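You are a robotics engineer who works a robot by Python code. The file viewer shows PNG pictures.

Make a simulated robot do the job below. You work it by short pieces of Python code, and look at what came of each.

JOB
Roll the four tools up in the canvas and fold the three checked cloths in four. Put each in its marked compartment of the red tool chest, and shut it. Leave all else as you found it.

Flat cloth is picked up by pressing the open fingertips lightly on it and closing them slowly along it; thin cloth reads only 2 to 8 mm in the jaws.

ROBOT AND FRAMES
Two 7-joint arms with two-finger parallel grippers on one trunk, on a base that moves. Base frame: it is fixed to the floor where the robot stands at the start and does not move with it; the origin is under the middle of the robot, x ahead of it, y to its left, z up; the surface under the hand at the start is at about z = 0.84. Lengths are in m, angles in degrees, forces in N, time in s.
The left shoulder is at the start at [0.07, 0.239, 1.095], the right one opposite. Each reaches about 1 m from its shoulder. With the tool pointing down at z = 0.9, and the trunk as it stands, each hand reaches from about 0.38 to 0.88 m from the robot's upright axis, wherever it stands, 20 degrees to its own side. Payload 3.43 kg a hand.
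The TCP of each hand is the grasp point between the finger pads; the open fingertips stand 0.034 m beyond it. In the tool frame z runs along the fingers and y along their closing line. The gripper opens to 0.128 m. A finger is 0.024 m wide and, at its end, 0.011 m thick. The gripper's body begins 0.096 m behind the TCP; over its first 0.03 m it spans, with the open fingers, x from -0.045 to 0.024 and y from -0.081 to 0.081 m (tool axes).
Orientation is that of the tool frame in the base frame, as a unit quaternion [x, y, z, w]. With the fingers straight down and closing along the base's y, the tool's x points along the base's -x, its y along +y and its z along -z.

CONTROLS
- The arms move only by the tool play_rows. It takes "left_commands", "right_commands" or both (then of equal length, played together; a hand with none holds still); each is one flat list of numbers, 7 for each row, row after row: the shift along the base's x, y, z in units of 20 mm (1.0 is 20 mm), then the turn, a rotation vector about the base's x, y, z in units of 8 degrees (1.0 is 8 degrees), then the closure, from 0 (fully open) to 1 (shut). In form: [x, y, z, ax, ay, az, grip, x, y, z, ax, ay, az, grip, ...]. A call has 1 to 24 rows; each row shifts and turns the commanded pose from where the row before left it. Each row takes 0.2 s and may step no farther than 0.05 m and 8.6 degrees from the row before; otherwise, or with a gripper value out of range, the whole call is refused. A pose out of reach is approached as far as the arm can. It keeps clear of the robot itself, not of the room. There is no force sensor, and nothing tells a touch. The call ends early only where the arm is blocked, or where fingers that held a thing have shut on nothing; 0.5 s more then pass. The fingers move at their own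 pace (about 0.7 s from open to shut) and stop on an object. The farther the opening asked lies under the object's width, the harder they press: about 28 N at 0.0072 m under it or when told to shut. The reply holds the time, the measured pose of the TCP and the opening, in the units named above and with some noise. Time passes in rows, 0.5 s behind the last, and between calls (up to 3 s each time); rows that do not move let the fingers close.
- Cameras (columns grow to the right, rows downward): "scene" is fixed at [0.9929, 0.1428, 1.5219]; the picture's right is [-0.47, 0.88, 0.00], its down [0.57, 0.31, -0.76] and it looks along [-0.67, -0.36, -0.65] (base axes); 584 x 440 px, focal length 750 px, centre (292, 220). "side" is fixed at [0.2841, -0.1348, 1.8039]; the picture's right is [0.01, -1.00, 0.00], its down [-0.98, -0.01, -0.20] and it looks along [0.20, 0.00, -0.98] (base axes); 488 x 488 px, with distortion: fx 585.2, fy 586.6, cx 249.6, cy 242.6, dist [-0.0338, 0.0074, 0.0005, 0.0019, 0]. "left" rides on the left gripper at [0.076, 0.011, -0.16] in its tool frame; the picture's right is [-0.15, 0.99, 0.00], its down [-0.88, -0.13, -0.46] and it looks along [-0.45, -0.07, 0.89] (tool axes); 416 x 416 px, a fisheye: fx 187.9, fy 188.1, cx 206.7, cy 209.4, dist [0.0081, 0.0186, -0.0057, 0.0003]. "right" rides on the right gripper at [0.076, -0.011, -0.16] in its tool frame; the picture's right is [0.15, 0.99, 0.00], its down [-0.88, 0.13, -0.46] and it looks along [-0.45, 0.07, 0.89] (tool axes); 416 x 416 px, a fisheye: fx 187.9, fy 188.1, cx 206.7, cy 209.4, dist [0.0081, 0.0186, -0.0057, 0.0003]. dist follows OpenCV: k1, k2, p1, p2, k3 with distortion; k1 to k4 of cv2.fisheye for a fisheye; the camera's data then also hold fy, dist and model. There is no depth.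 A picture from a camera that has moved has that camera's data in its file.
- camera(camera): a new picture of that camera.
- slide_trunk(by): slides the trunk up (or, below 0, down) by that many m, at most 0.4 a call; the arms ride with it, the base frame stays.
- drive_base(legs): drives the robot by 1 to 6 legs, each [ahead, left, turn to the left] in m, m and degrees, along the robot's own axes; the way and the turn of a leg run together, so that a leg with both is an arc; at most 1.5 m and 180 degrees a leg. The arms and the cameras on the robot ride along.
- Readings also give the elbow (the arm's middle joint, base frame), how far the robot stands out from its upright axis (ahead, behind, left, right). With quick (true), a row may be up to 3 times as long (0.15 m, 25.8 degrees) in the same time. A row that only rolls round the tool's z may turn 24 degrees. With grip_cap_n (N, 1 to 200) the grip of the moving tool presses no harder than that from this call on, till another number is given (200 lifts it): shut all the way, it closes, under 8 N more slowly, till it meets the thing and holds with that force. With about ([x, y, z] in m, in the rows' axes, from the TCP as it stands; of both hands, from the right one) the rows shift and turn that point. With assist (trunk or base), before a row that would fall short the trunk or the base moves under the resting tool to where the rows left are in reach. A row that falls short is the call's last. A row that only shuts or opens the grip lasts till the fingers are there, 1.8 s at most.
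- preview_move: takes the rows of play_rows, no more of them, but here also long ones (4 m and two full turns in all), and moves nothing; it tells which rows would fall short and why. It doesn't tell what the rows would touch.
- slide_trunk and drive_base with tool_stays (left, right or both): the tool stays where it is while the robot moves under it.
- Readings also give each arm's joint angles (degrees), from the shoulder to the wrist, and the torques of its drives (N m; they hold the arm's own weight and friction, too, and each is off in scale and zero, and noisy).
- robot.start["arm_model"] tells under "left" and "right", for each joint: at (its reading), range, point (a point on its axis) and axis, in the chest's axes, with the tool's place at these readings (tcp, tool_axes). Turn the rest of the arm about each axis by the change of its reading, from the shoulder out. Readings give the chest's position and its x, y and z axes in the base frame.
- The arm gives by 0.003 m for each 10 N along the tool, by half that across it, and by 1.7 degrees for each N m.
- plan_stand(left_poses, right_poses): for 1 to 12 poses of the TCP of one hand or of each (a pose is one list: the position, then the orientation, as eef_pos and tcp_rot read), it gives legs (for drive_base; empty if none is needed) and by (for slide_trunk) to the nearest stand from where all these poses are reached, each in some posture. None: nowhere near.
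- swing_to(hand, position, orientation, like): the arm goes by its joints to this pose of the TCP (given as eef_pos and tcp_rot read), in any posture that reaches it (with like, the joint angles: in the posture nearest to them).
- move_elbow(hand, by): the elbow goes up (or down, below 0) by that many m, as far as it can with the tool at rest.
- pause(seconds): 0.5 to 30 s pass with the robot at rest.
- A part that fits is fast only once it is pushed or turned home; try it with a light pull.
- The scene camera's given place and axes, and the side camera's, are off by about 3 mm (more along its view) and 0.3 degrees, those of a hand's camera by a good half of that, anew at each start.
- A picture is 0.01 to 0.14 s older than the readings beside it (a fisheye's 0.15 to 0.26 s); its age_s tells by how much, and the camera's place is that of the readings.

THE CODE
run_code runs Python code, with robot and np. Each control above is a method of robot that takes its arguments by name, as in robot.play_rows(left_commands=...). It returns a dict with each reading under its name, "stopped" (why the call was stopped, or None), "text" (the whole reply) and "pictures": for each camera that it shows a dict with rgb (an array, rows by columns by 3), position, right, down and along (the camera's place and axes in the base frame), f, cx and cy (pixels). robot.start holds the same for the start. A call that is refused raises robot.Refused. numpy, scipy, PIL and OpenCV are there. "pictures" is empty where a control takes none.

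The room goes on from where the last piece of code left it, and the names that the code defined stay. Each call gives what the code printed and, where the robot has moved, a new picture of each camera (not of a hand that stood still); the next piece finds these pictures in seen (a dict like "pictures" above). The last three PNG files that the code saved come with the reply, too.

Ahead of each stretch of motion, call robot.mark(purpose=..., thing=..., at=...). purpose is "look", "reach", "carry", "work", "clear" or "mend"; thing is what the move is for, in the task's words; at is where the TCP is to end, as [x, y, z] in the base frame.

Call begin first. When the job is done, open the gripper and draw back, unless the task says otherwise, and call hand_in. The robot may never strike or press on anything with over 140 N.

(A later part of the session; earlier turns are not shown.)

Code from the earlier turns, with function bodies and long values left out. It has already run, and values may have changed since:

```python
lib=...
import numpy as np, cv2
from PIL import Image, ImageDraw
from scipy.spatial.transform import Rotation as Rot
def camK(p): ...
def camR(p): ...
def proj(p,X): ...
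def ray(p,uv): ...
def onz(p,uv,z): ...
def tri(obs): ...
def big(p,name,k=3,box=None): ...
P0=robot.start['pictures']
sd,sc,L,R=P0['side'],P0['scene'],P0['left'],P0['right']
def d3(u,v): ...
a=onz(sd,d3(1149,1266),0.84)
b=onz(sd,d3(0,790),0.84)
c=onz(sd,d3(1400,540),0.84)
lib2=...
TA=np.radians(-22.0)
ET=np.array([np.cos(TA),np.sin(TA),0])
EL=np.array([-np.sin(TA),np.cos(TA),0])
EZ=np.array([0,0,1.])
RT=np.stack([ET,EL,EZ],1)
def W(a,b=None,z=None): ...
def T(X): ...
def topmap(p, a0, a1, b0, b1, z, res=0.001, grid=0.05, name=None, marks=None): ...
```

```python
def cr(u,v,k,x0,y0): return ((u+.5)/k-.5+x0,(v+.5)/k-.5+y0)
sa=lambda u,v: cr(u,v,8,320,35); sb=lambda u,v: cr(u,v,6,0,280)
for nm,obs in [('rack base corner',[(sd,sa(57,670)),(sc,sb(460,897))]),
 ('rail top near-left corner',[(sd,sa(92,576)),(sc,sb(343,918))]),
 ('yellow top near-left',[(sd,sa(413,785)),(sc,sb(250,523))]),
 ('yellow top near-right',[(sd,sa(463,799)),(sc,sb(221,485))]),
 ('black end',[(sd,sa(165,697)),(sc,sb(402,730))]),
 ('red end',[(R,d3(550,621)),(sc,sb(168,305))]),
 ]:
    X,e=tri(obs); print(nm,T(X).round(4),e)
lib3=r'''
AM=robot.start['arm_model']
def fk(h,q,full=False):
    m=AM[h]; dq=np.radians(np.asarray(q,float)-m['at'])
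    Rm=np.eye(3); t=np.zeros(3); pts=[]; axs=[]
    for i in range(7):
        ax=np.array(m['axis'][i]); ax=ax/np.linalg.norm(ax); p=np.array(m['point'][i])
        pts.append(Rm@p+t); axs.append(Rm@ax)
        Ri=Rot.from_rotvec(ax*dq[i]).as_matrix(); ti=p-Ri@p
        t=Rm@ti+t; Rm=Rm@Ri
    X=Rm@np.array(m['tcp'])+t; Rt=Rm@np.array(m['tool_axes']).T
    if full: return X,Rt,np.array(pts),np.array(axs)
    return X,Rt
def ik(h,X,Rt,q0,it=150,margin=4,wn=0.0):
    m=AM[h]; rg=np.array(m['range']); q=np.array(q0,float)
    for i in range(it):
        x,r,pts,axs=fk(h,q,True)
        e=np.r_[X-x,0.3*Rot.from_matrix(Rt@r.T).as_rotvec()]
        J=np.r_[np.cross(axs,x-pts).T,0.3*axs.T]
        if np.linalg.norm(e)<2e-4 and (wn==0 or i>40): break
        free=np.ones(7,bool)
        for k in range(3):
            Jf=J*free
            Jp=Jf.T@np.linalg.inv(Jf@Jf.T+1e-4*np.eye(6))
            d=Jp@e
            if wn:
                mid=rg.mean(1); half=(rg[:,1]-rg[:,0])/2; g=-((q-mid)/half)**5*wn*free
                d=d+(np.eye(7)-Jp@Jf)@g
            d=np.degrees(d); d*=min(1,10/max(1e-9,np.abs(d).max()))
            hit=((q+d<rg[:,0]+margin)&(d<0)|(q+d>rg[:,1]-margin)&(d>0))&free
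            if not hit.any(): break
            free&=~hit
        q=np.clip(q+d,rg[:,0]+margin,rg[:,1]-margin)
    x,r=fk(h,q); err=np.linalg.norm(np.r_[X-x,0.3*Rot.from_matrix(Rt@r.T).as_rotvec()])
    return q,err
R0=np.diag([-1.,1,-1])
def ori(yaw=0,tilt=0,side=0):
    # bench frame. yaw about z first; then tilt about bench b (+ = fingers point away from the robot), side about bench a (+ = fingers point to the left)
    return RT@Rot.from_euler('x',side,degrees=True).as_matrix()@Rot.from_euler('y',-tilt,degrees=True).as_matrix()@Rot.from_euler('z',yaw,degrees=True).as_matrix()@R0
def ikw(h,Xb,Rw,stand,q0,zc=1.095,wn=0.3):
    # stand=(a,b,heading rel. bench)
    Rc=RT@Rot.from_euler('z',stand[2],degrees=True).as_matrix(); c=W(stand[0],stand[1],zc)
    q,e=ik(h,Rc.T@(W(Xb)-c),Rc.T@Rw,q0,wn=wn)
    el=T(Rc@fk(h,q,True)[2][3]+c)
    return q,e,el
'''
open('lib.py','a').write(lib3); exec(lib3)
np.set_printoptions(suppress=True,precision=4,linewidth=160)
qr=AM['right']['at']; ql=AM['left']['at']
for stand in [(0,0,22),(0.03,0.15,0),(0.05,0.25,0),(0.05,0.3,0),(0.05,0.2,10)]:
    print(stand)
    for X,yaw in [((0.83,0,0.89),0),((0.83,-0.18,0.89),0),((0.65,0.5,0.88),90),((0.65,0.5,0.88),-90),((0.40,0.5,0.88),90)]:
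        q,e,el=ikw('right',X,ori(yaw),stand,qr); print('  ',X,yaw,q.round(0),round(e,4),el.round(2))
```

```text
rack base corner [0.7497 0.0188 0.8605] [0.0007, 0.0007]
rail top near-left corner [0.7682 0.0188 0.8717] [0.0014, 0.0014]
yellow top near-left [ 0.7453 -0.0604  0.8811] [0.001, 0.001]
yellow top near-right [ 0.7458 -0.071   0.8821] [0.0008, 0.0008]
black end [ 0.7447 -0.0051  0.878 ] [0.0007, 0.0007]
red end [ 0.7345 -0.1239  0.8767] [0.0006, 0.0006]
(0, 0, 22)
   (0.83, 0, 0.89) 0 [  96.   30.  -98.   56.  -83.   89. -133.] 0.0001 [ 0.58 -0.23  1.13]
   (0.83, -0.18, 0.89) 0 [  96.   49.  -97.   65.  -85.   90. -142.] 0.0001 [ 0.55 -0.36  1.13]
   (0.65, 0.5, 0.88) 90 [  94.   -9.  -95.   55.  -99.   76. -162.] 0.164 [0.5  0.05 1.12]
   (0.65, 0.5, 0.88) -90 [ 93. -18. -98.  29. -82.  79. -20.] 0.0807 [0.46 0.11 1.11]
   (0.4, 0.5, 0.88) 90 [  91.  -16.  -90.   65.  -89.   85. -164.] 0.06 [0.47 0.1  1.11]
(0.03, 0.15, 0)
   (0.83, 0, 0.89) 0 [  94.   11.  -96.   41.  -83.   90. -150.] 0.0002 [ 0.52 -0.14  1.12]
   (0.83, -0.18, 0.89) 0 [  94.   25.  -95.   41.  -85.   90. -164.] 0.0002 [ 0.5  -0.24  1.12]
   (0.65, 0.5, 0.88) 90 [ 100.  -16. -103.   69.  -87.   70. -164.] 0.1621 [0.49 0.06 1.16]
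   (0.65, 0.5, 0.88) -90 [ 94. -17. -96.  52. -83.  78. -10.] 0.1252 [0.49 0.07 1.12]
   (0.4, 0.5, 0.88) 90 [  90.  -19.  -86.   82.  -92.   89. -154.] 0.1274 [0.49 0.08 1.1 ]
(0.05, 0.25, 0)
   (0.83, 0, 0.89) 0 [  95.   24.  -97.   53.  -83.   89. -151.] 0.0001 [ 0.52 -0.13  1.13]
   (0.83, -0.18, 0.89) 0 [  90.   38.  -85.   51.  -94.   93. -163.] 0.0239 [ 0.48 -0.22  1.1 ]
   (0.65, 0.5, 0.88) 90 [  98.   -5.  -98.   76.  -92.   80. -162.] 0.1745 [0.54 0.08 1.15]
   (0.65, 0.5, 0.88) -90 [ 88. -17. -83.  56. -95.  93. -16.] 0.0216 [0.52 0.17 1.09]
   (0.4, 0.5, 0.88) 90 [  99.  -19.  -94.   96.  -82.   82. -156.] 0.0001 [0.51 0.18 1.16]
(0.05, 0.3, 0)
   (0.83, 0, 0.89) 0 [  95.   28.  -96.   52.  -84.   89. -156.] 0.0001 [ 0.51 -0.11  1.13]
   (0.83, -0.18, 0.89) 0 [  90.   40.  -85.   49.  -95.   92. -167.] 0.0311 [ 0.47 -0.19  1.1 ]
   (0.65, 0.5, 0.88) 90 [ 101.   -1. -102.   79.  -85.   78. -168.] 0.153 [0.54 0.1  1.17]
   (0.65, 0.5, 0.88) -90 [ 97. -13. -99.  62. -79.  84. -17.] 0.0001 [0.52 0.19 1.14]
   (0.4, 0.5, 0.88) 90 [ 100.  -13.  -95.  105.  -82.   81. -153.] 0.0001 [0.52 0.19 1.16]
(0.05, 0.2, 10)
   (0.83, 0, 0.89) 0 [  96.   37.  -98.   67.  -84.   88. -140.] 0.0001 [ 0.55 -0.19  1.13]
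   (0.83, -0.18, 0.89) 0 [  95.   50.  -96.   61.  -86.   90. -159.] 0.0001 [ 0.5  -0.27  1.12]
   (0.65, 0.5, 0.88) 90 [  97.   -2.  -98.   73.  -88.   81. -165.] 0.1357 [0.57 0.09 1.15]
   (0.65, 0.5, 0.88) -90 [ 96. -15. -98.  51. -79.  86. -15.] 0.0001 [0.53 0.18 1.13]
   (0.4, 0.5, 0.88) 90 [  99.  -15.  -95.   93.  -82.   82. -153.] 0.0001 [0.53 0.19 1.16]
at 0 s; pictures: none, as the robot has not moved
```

```python
def marg(h,q):
    rg=np.array(AM[h]['range']); return np.minimum(q-rg[:,0],rg[:,1]-q).min()
for a0 in [0.02,0.05]:
  for b0 in [0.12,0.18,0.24]:
    for hd in [8,15,22]:
        out=[]
        for X,yaw in [((0.82,0,0.90),0),((0.82,-0.18,0.90),0),((0.62,0.5,0.88),-90),((0.62,0.5,1.0),-90)]:
            q,e,el=ikw('right',X,ori(yaw),(a0,b0,hd),qr); out.append((round(e,3),int(marg('right',q)),int(q[3])))
        print(a0,b0,hd,[tuple(map(float,o)) for o in out])
```

```text
0.02 0.12 8 [(0.0, 25.0, 54.0), (0.0, 17.0, 56.0), (0.07, 4.0, 46.0), (0.079, 7.0, 52.0)]
0.02 0.12 15 [(0.0, 26.0, 64.0), (0.0, 21.0, 65.0), (0.021, 5.0, 41.0), (0.035, 7.0, 43.0)]
0.02 0.12 22 [(0.0, 25.0, 73.0), (0.0, 23.0, 72.0), (0.0, 12.0, 45.0), (0.0, 10.0, 38.0)]
0.02 0.18 8 [(0.0, 25.0, 57.0), (0.0, 10.0, 52.0), (0.033, 8.0, 52.0), (0.027, 6.0, 46.0)]
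0.02 0.18 15 [(0.0, 25.0, 66.0), (0.0, 14.0, 61.0), (0.0, 12.0, 53.0), (0.0, 10.0, 47.0)]
0.02 0.18 22 [(0.0, 24.0, 74.0), (0.0, 16.0, 68.0), (0.0, 23.0, 63.0), (0.0, 21.0, 59.0)]
0.02 0.24 8 [(0.0, 23.0, 57.0), (0.014, 7.0, 52.0), (0.0, 12.0, 58.0), (0.0, 10.0, 53.0)]
0.02 0.24 15 [(0.0, 25.0, 66.0), (0.0, 6.0, 56.0), (0.0, 22.0, 68.0), (0.0, 21.0, 64.0)]
0.02 0.24 22 [(0.0, 24.0, 74.0), (0.0, 8.0, 62.0), (0.0, 32.0, 77.0), (0.0, 27.0, 73.0)]
0.05 0.12 8 [(0.0, 26.0, 65.0), (0.0, 23.0, 66.0), (0.068, 4.0, 50.0), (0.098, 8.0, 52.0)]
0.05 0.12 15 [(0.0, 26.0, 73.0), (0.0, 24.0, 74.0), (0.014, 5.0, 45.0), (0.031, 8.0, 48.0)]
0.05 0.12 22 [(0.0, 25.0, 81.0), (0.0, 22.0, 80.0), (0.0, 14.0, 53.0), (0.0, 12.0, 47.0)]
0.05 0.18 8 [(0.0, 26.0, 67.0), (0.0, 16.0, 63.0), (0.029, 8.0, 57.0), (0.021, 6.0, 52.0)]
0.05 0.18 15 [(0.0, 26.0, 75.0), (0.0, 19.0, 71.0), (0.0, 13.0, 60.0), (0.0, 12.0, 55.0)]
0.05 0.18 22 [(0.0, 24.0, 82.0), (0.0, 20.0, 76.0), (0.0, 24.0, 70.0), (0.0, 22.0, 65.0)]
0.05 0.24 8 [(0.0, 25.0, 67.0), (0.0, 9.0, 58.0), (0.0, 13.0, 66.0), (0.0, 12.0, 61.0)]
0.05 0.24 15 [(0.0, 25.0, 75.0), (0.0, 11.0, 66.0), (0.0, 23.0, 74.0), (0.0, 22.0, 70.0)]
0.05 0.24 22 [(0.0, 23.0, 82.0), (0.0, 12.0, 71.0), (0.0, 32.0, 82.0), (0.0, 28.0, 78.0)]
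at 0 s; pictures: none, as the robot has not moved
```

```python
lib4=r'''
ST={}
def upd(r):
    ST['r']=r
    for h in ['left','right']:
        if h+'_eef_pos' in r:
            ST[h]=dict(X=np.array(r[h+'_eef_pos']),R=Rot.from_quat(r[h+'_tcp_rot']).as_matrix(),op=r[h+'_opening'],q=np.array(r[h+'_joint angles']),tau=np.array(r[h+'_joint torques']),el=np.array(r[h+'_elbow']))
    return r
def show(hs=('left','right')):
    r=ST['r']; print('t',r.get('time_s'),'stopped',r.get('stopped'),'base',T([*r['robot x, y, heading'][:2],0])[:2],round(r['robot x, y, heading'][2]-np.degrees(TA),1),'zc',r['chest position'][2])
    for h in hs:
        s=ST[h]; Rb=RT.T@s['R']
        print(h,T(s['X']),'z',Rb[:,2].round(3),'y',Rb[:,1].round(3),'op',s['op'],'q',s['q'].round(0),'tau',s['tau'].round(1),'el',T(s['el']).round(2))
'''
open('lib.py','a').write(lib4); exec(lib4)
upd(robot.start)
robot.mark(purpose='reach',thing='tools',at=[0.593,-0.178,1.15])
r=upd(robot.drive_base(legs=[[0.10,0.172,0]])); show(); print(r['text'])
```

```text
t 2.3 stopped None base [0.0303 0.1969] 21.7 zc 1.0949
left [0.5881 0.5432 1.0922] z [-0.003  0.003 -1.   ] y [-0.375  0.927  0.004] op 0.1281 q [ 116.   23.  -96.   80.  -68.   98. -123.] tau [28.8  0.6  8.8 -3.4 -0.2 -0.2 -0.2] el [0.3  0.71 1.27]
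right [0.6152 0.0553 1.1499] z [-0.003  0.001 -1.   ] y [-0.373  0.928  0.002] op 0.1281 q [ 147.   53. -122.  105.  -55.   98. -134.] tau [ 15.1 -12.2   7.9  -4.2   0.1   0.1  -0.1] el [ 0.46 -0.24  1.32]
time_s: 2.3
left_eef_pos: [0.7488, 0.2833, 1.0922]
left_tcp_rot: [0.0, 1.0, 0.002, -0.001]
left_opening: 0.1281
left_joint angles: [115.7, 22.8, -95.8, 79.5, -67.6, 98.5, -122.7]
left_joint torques: [28.81, 0.6, 8.83, -3.39, -0.17, -0.24, -0.17]
left_elbow: [0.54, 0.5461, 1.269]
right_eef_pos: [0.5911, -0.1792, 1.1499]
right_tcp_rot: [0.001, 1.0, 0.001, -0.001]
right_opening: 0.1281
right_joint angles: [147.2, 53.1, -121.6, 105.3, -55.3, 98.3, -134.5]
right_joint torques: [15.08, -12.17, 7.86, -4.24, 0.13, 0.08, -0.06]
right_elbow: [0.335, -0.394, 1.321]
trunk travel left (down, up): [-0.575, 0.365]
robot x, y, heading: [0.1019, 0.1712, -0.3]
stands out: [0.7, 0.3, 0.45, 0.65]
chest position: [0.1047, 0.1703, 1.0949]
chest axes: [[1.0, -0.0016, -0.0037], [0.0016, 1.0, 0.0013], [0.0037, -0.0013, 1.0]]
at 2 s; pictures: scene, right, left, side
```

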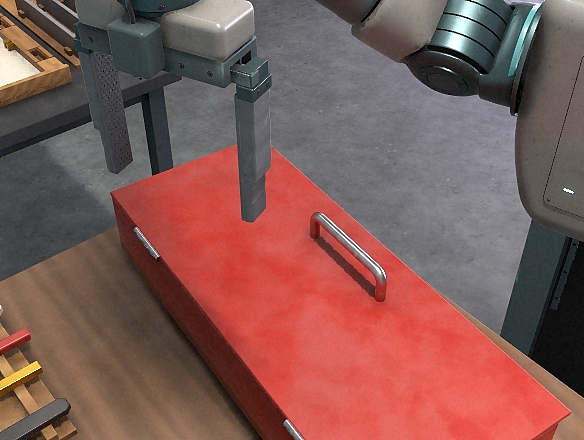

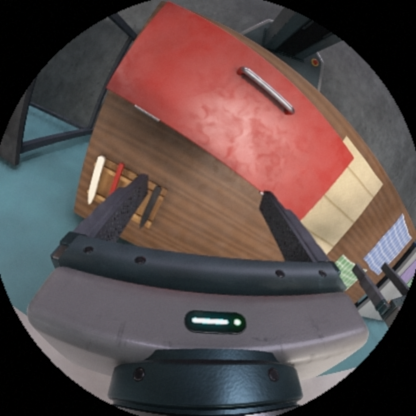

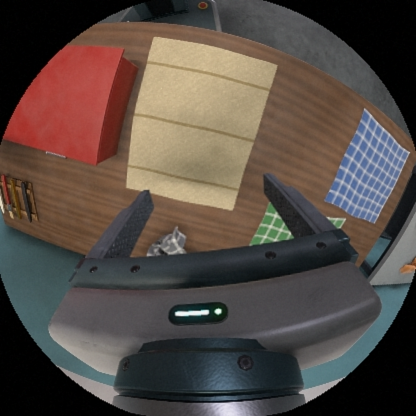

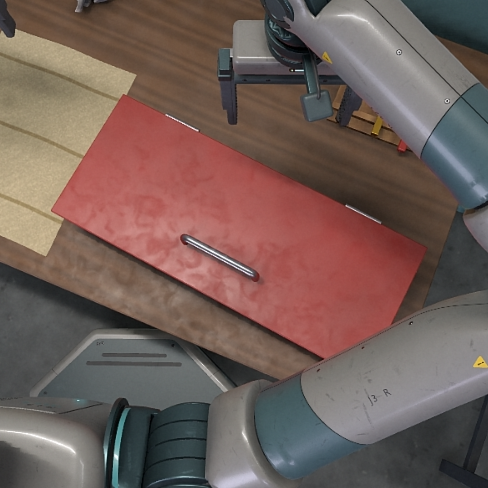

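```python
P1=dict(seen)
big(P1['left'],'a.png',3); topmap(P1['left'],0.25,1.05,0.2,1.3,0.84,0.0008,0.1,'b.png'); big(P1['scene'],'c.png',4,(60,0,300,240))
```

```text
at 2 s; pictures: a.png, b.png, c.png
```

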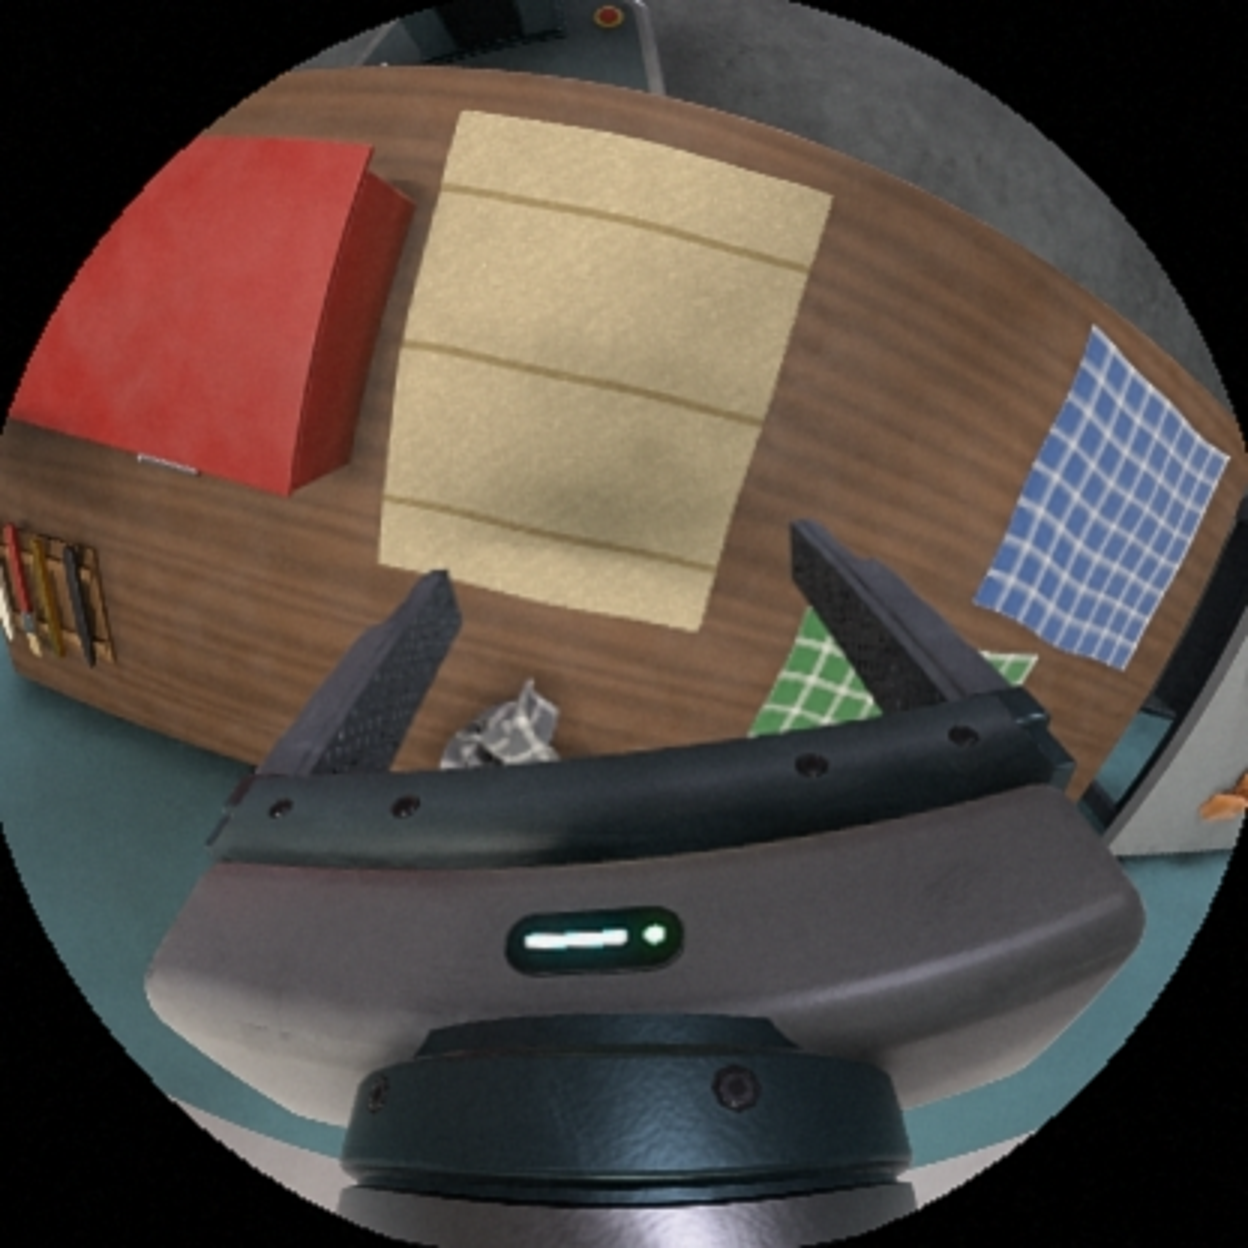

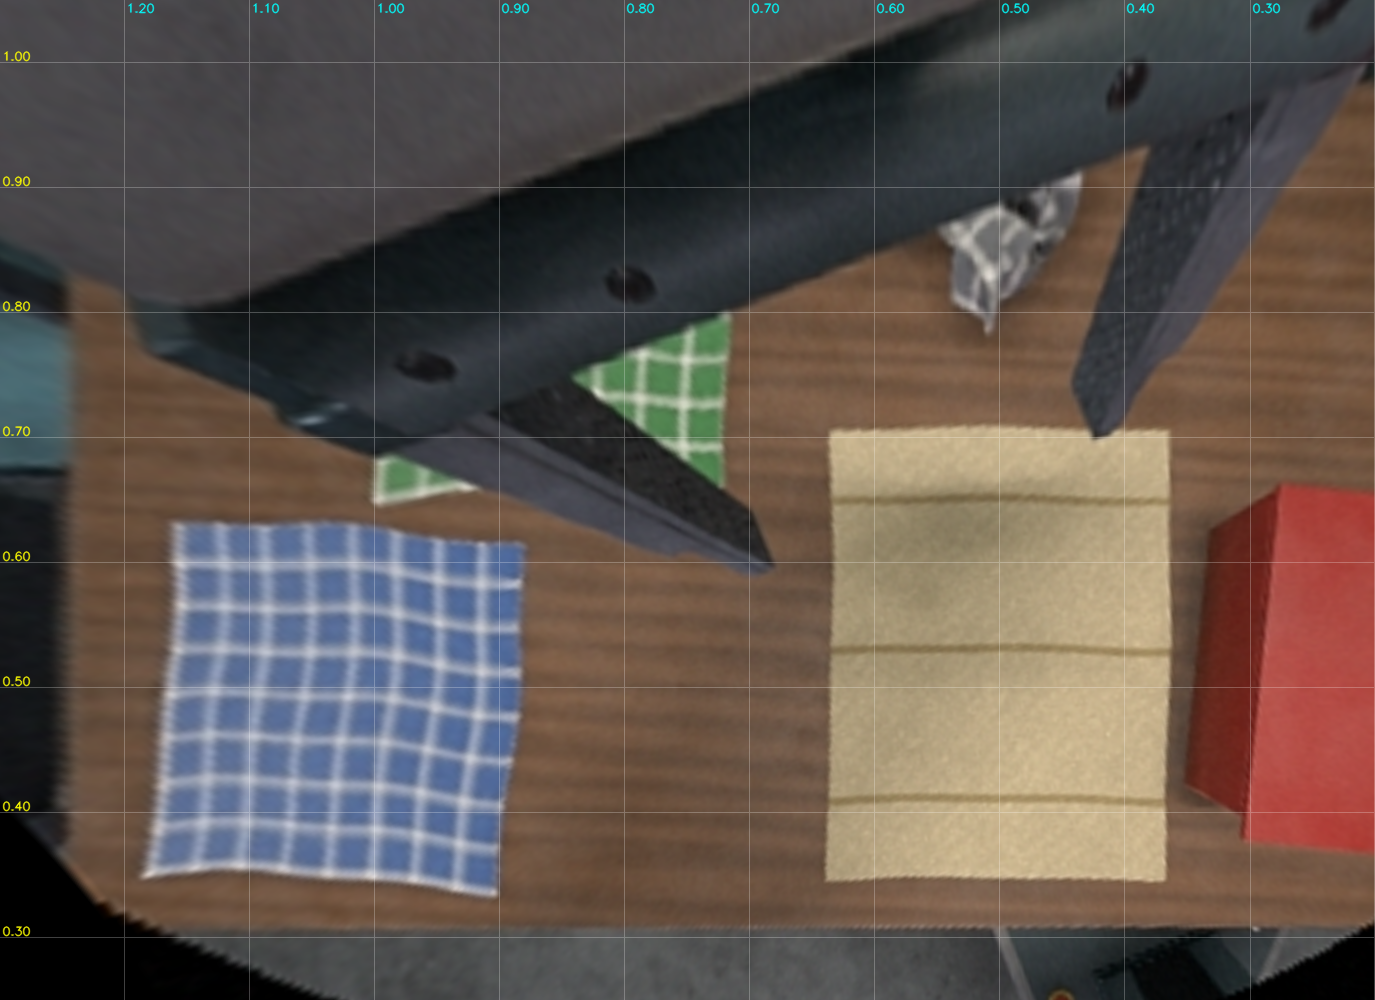

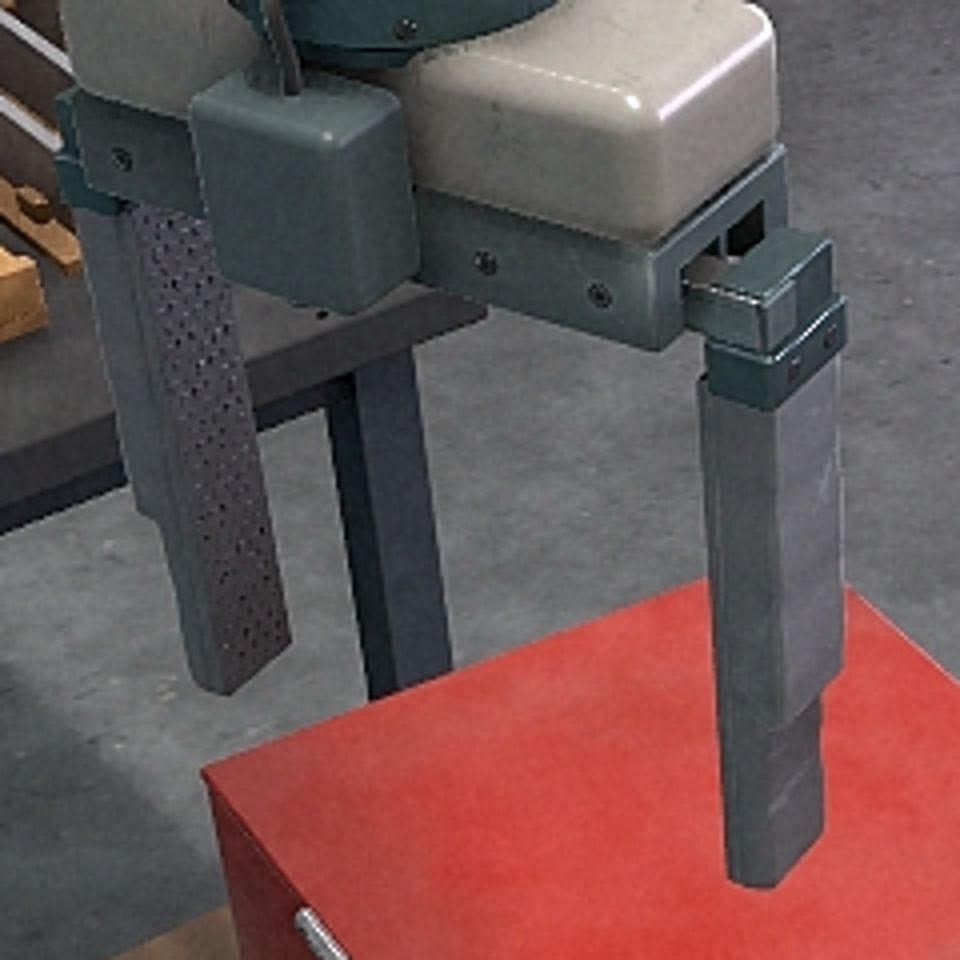

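```python
lib5=r'''
from scipy.spatial.transform import Slerp
CMD={}
def sync(hs=('left','right')):
    for h in hs:
        g=CMD.get(h,{}).get('g',0.0)
        CMD[h]=dict(X=ST[h]['X'].copy(),R=ST[h]['R'].copy(),g=g)
def G(op): return float(np.clip(1-op/0.128,0,1))
def K(X=None,R=None,op=None,n=None,v=0.04,w=7.5,d=None):
    return dict(X=X,R=R,op=op,n=n,v=v,w=w,d=d)
def build(h,keys,smooth=1,start=None):
    c=start or CMD[h]; X=c['X'].copy(); Rm=c['R'].copy(); g=c['g']; out=[]
    for k in keys:
        X1=X if k['X'] is None else W(k['X'])
        if k['d'] is not None: X1=X1+W(k['d'])
        R1=Rm if k['R'] is None else k['R']; g1=g if k['op'] is None else G(k['op'])
        rv=Rot.from_matrix(R1@Rm.T).as_rotvec()
        n=k['n'] or max(1,int(np.ceil(max(np.linalg.norm(X1-X)/k['v'],np.degrees(np.linalg.norm(rv))/k['w'])-1e-6)))
        for i in range(1,n+1):
            t=i/n; out.append((X+(X1-X)*t,Rot.from_rotvec(rv*t).as_matrix()@Rm,g+(g1-g)*t))
        X,Rm,g=X1,R1,g1
    for s in range(smooth):
        seq=[(c['X'],c['R'],c['g'])]+out+[out[-1]]
        out=[((a[0]+b[0])/2,Rot.from_rotvec(Rot.from_matrix(b[1]@a[1].T).as_rotvec()/2).as_matrix()@a[1],b[2]) for a,b in zip(seq[:-1],seq[1:])]
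    return out
def torows(c,poses):
    X,Rm=c['X'],c['R']; rows=[]
    for X1,R1,g in poses:
        rows.append(list((X1-X)/0.02)+list(np.degrees(Rot.from_matrix(R1@Rm.T).as_rotvec())/8)+[float(np.clip(g,0,1))]); X,Rm=X1,R1
    return np.array(rows)
def play(left=None,right=None,preview=False,quiet=False,**kw):
    P={h:list(p) for h,p in (('left',left),('right',right)) if p is not None}
    n=max(len(p) for p in P.values())
    for h in P: P[h]+= [P[h][-1]]*(n-len(P[h]))
    rows={h:torows(CMD[h],P[h]) for h in P}
    if preview:
        m=int(np.ceil(n/24)); idx=list(range(m-1,n,m))
        if idx[-1]!=n-1: idx=idx[:23]+[n-1]
        r=robot.preview_move(**{h+'_commands':[float(x) for x in torows(CMD[h],[P[h][i] for i in idx]).ravel()] for h in P}); print(r['text']); return r
    if not kw.get('quick'):
        for h in P:
            assert np.linalg.norm(rows[h][:,:3],axis=1).max()<=2.5, ('step too long',h)
    nch=int(np.ceil(n/24)); cuts=kw.pop('cuts',None) or [int(round(n*(i+1)/nch)) for i in range(nch)]
    i0=0
    for i1 in cuts:
        r=robot.play_rows(**{h+'_commands':[float(x) for x in rows[h][i0:i1].ravel()] for h in P},**kw); upd(r)
        for h in P: CMD[h]=dict(X=P[h][i1-1][0].copy(),R=P[h][i1-1][1].copy(),g=P[h][i1-1][2])
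        if r['stopped']:
            print('STOPPED',r['text']); sync(list(P)); return r
        i0=i1
    if not quiet:
        show(list(P))
        for h in P: print('  err',h,(T(ST[h]['X']-CMD[h]['X'])*1000).round(1),'mm',np.degrees(RT.T@Rot.from_matrix(ST[h]['R']@CMD[h]['R'].T).as_rotvec()).round(1))
    return r
def mark(p,thing,X): robot.mark(purpose=p,thing=thing,at=[round(float(x),4) for x in W(X)])
def pic(c): return robot.camera(camera=c)['pictures'][c]
'''
open('lib.py','a').write(lib5); exec(lib5)
sync()
topmap(sd,0.70,0.96,-0.22,0.06,0.879,0.00025,0.02,'a.png');
topmap(P1['right'],0.70,0.96,-0.22,0.06,0.877,0.00025,0.02,'b.png');
```

```text
at 2 s; pictures: a.png, b.png
```

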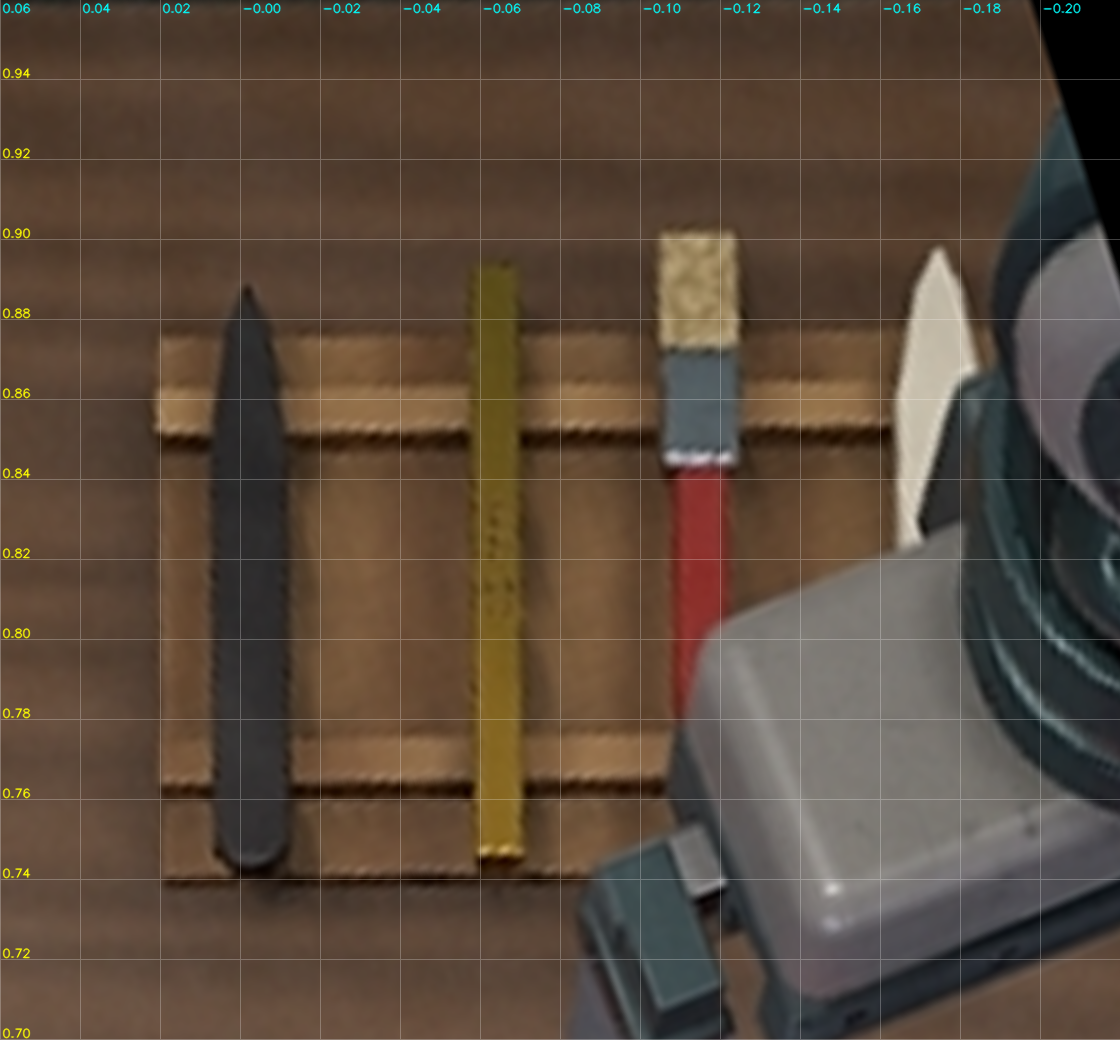

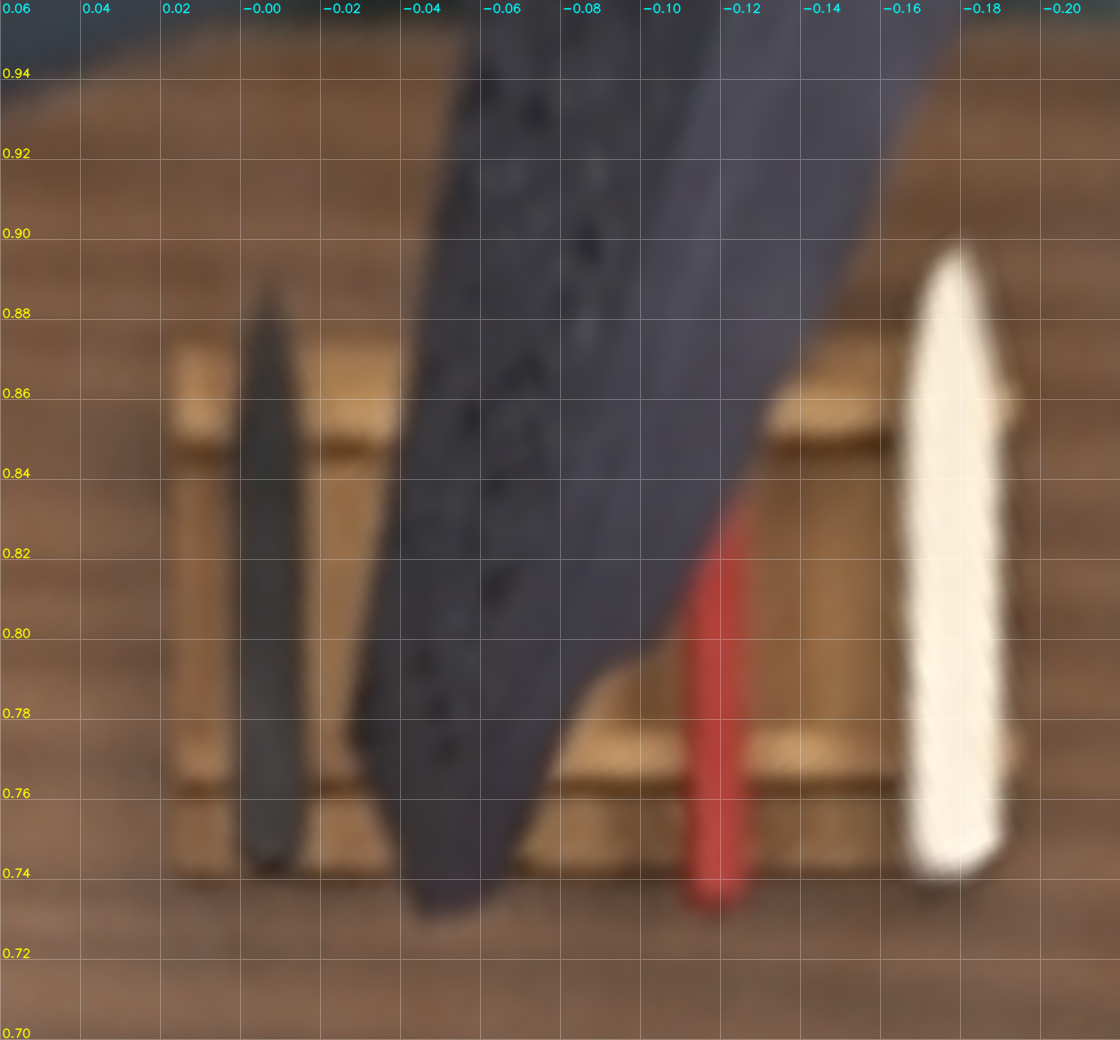

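```python
mark('reach','black tool',(0.813,-0.004,0.955))
pr=build('right',[K((0.80,0.0,1.03),ori(0),0.05,n=7),K((0.813,-0.004,0.955),n=3)])
pl=build('left',[K((0.68,0.82,1.09),ori(45),0.07,n=10)])
play(pl,pr,preview=True)
r=play(pl,pr)
```

```text
left hand would fall short: row 9, 10, 11 (row 9: the arm is stretched; short by 0.01 m and 1.0 degrees; no clear posture reaches the last pose from here; it does with the base 0.1 m ahead and 0.0 to the left; it does with the tool turned by [12.0, -28.0, 0.0] degrees about the base axes; with assist the robot looks for a place from which the rows are in reach)
t 5.6 stopped None base [0.0303 0.1968] 21.7 zc 1.0948
left [0.6652 0.7706 1.0914] z [ 0.    -0.004 -1.   ] y [-0.655  0.756 -0.004] op 0.076 q [ 109.   10. -102.   12.  -78.  106. -159.] tau [35.   1.1  2.2 -1.3  0.  -0.1 -0.1] el [0.37 0.63 1.23]
right [ 0.805  -0.0009  0.9934] z [-0.     0.002 -1.   ] y [-0.004  1.     0.002] op 0.05 q [ 124.   53. -124.   80.  -70.   87. -138.] tau [22.2 -9.3  8.9 -2.4  0.2  0.3  0. ] el [ 0.53 -0.21  1.24]
  err left [-14.8 -49.4   1.4] mm [-0.3 -0.  -4.1]
  err right [-8.   3.1 38.4] mm [0.1 0.  0.2]
at 6 s; pictures: scene, right, left, side
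```

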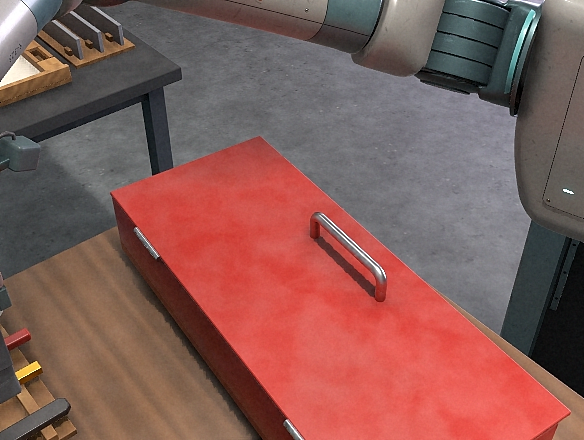

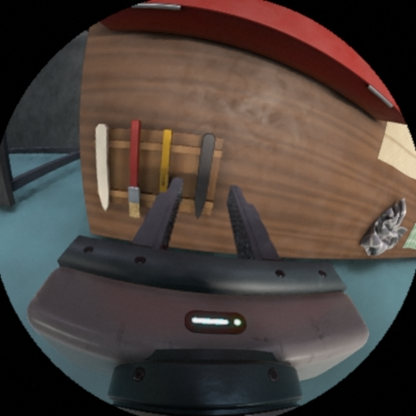

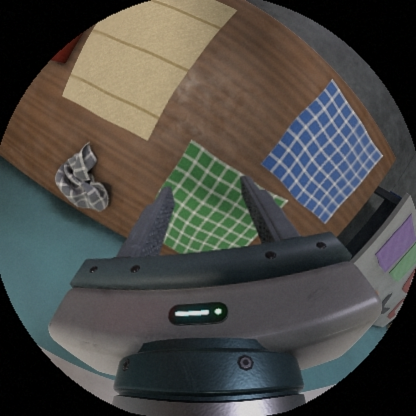

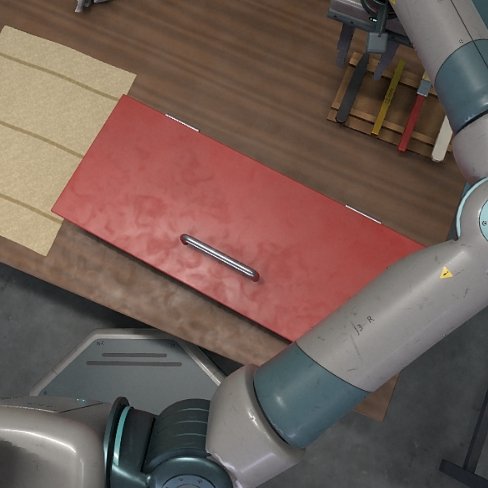

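```python
print(r['text'][:600]); print([k for k in r.keys()])
sync(); CMD['left']['g']=G(0.076)
P2=dict(seen)
topmap(P2['right'],0.70,0.96,-0.22,0.06,0.879,0.00025,0.02,'a.png');
topmap(P2['left'],0.25,1.05,0.2,1.3,0.84,0.0008,0.1,'b.png');
big(P2['right'],'c.png',7,(80,100,280,240))
```

```text
time_s: 5.6
left_eef_pos: [0.9054, 0.4653, 1.0914]
left_tcp_rot: [-0.164, 0.986, -0.002, -0.001]
left_opening: 0.076
left_joint angles: [109.0, 9.5, -101.7, 11.9, -77.5, 106.4, -158.6]
left_joint torques: [34.98, 1.11, 2.18, -1.28, 0.05, -0.06, -0.08]
left_elbow: [0.578, 0.449, 1.228]
left hand out of reach, approached as far as the arm can: row 9 (row 9: the arm is stretched; short by 0.01 m and 1.0 degrees)
right_eef_pos: [0.746, -0.3024, 0.9934]
right_tcp_rot: [0.189, 0.982, 0.001, 0.0]
right_opening: 0.05
right_joint angles: [123.7, 52.6, -124.2, 79.9, -69.5, 87.3, -137.5]
right_joint torq
['stopped', 'text', 'time_s', 'left_eef_pos', 'left_tcp_rot', 'left_opening', 'left_joint angles', 'left_joint torques', 'left_elbow', 'left hand out of reach, approached as far as the arm can', 'right_eef_pos', 'right_tcp_rot', 'right_opening', 'right_joint angles', 'right_joint torques', 'right_elbow', "left joints allow a turn about the tool's z of", "right joints allow a turn about the tool's z of", 'trunk travel left (down, up)', 'robot x, y, heading', 'stands out', 'chest position', 'chest axes', 'pictures']
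at 6 s; pictures: a.png, b.png, c.png
```

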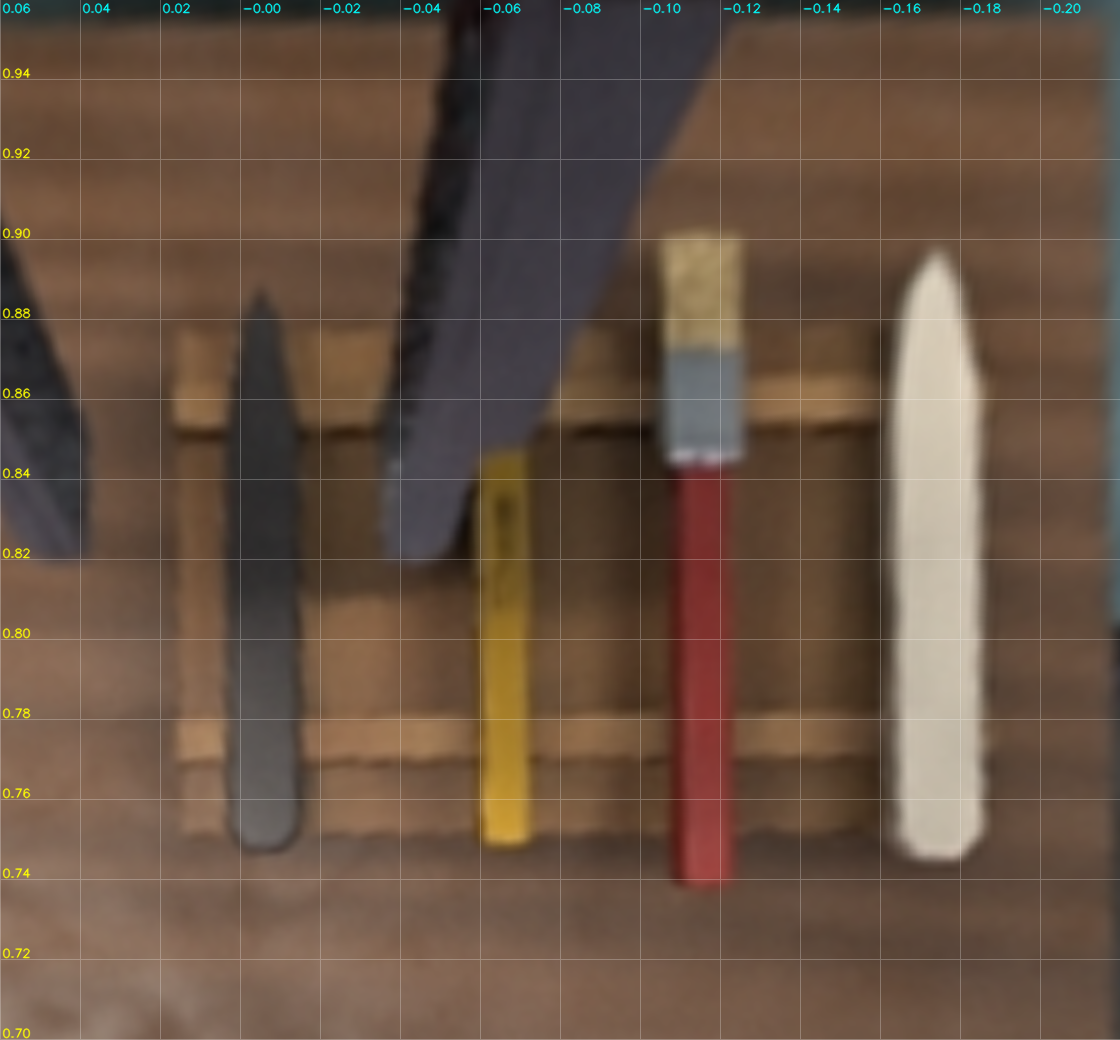

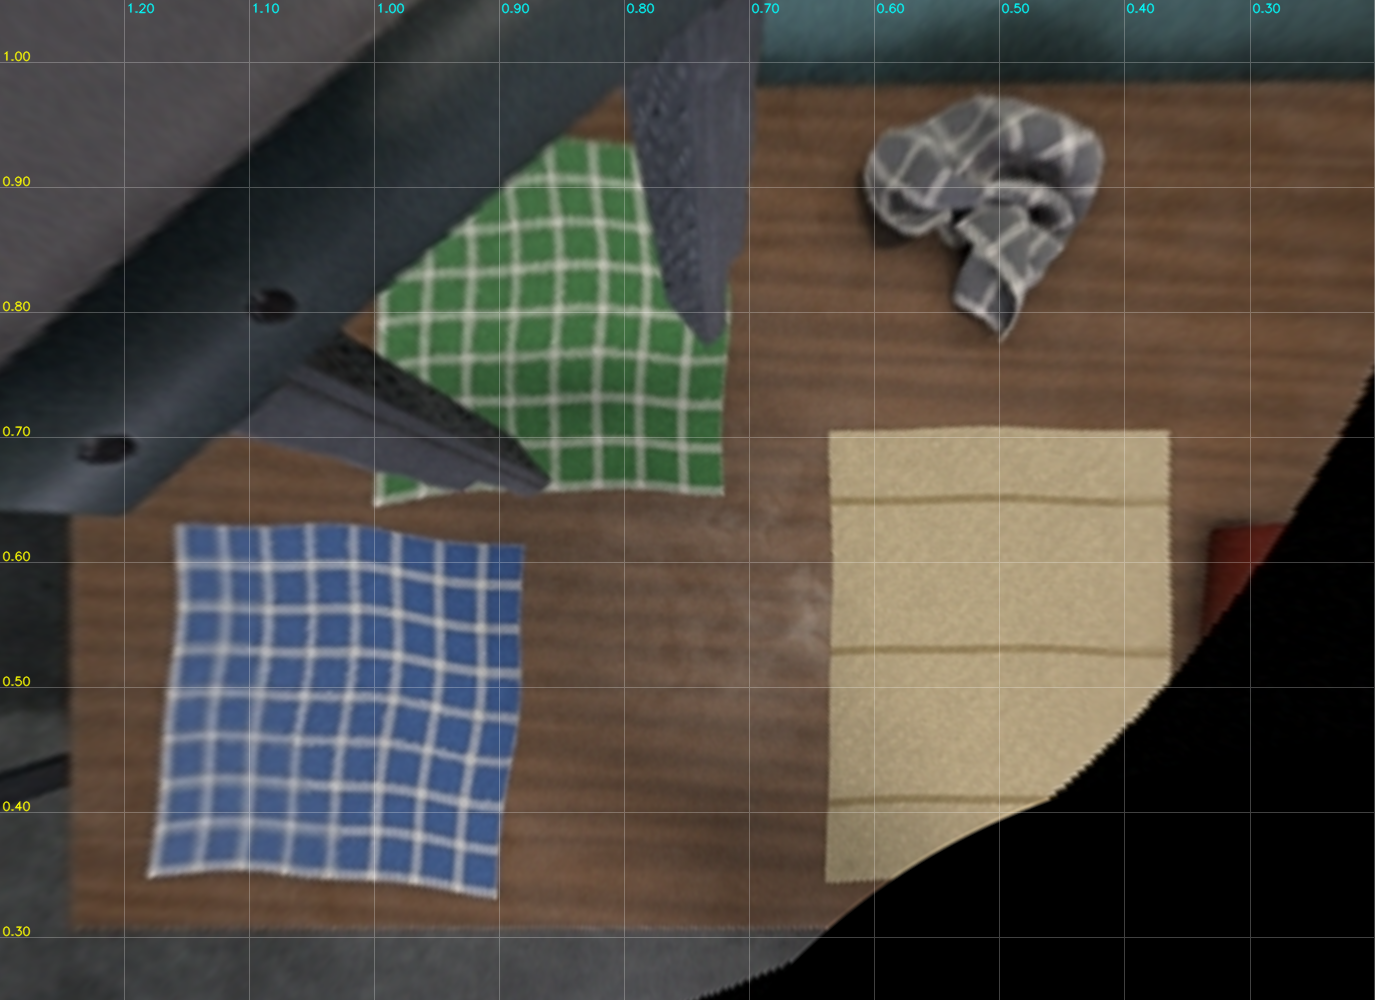

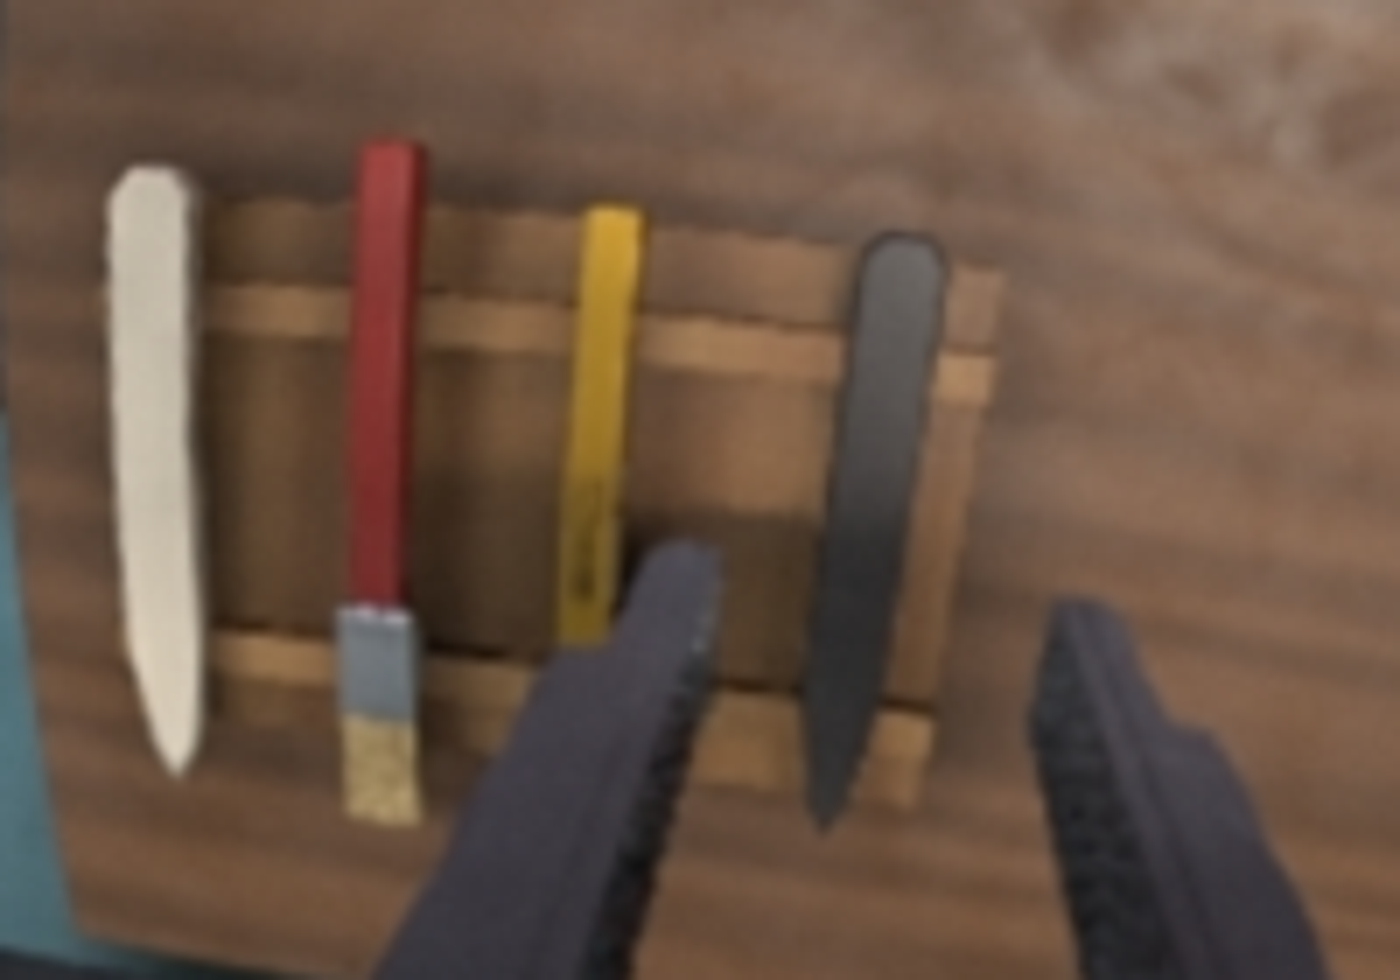

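```python
lib6=r'''
def short(r): return [k for k in r if 'short' in k or 'out of reach' in k]
_play=play
def check(left=None,right=None):
    import io,contextlib
    with contextlib.redirect_stdout(io.StringIO()): r=_play(left,right,preview=True)
    if 'short' in r['text']: print('PREVIEW:',r['text']); return False
    return True
def go(left=None,right=None,force=False,**kw):
    if not force and not check(left,right): raise RuntimeError('would fall short')
    r=_play(left,right,**kw)
    if short(r): print('SHORT',[(k,r[k]) for k in short(r)]); sync([h for h,p in (('left',left),('right',right)) if p is not None]); raise RuntimeError('fell short')
    if r['stopped']: raise RuntimeError('stopped')
    return r
def sheet(ims,name,cols=3):
    h=max(i.shape[0] for i in ims); w=max(i.shape[1] for i in ims); rows=(len(ims)+cols-1)//cols
    S=np.zeros((rows*(h+4),cols*(w+4),3),np.uint8)
    for k,i in enumerate(ims): S[(k//cols)*(h+4):(k//cols)*(h+4)+i.shape[0],(k%cols)*(w+4):(k%cols)*(w+4)+i.shape[1]]=i
    Image.fromarray(S).save(name)
'''
open('lib.py','a').write(lib6); exec(lib6)
ims=[topmap(p,0.72,0.92,-0.20,0.03,0.872,0.0005,0.02) for p in [P2['side'],P2['right'],P1['right'],P0['right'],P0['left'],P1['scene']]]
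sheet(ims,'a.png')
ims=[topmap(p,0.29,0.73,0.32,0.68,0.840,0.0008,0.05) for p in [P2['side'],P2['left'],P1['left'],P0['left'],P1['right'],P2['right']]]
sheet(ims,'b.png')
```

```text
at 6 s; pictures: a.png, b.png
```

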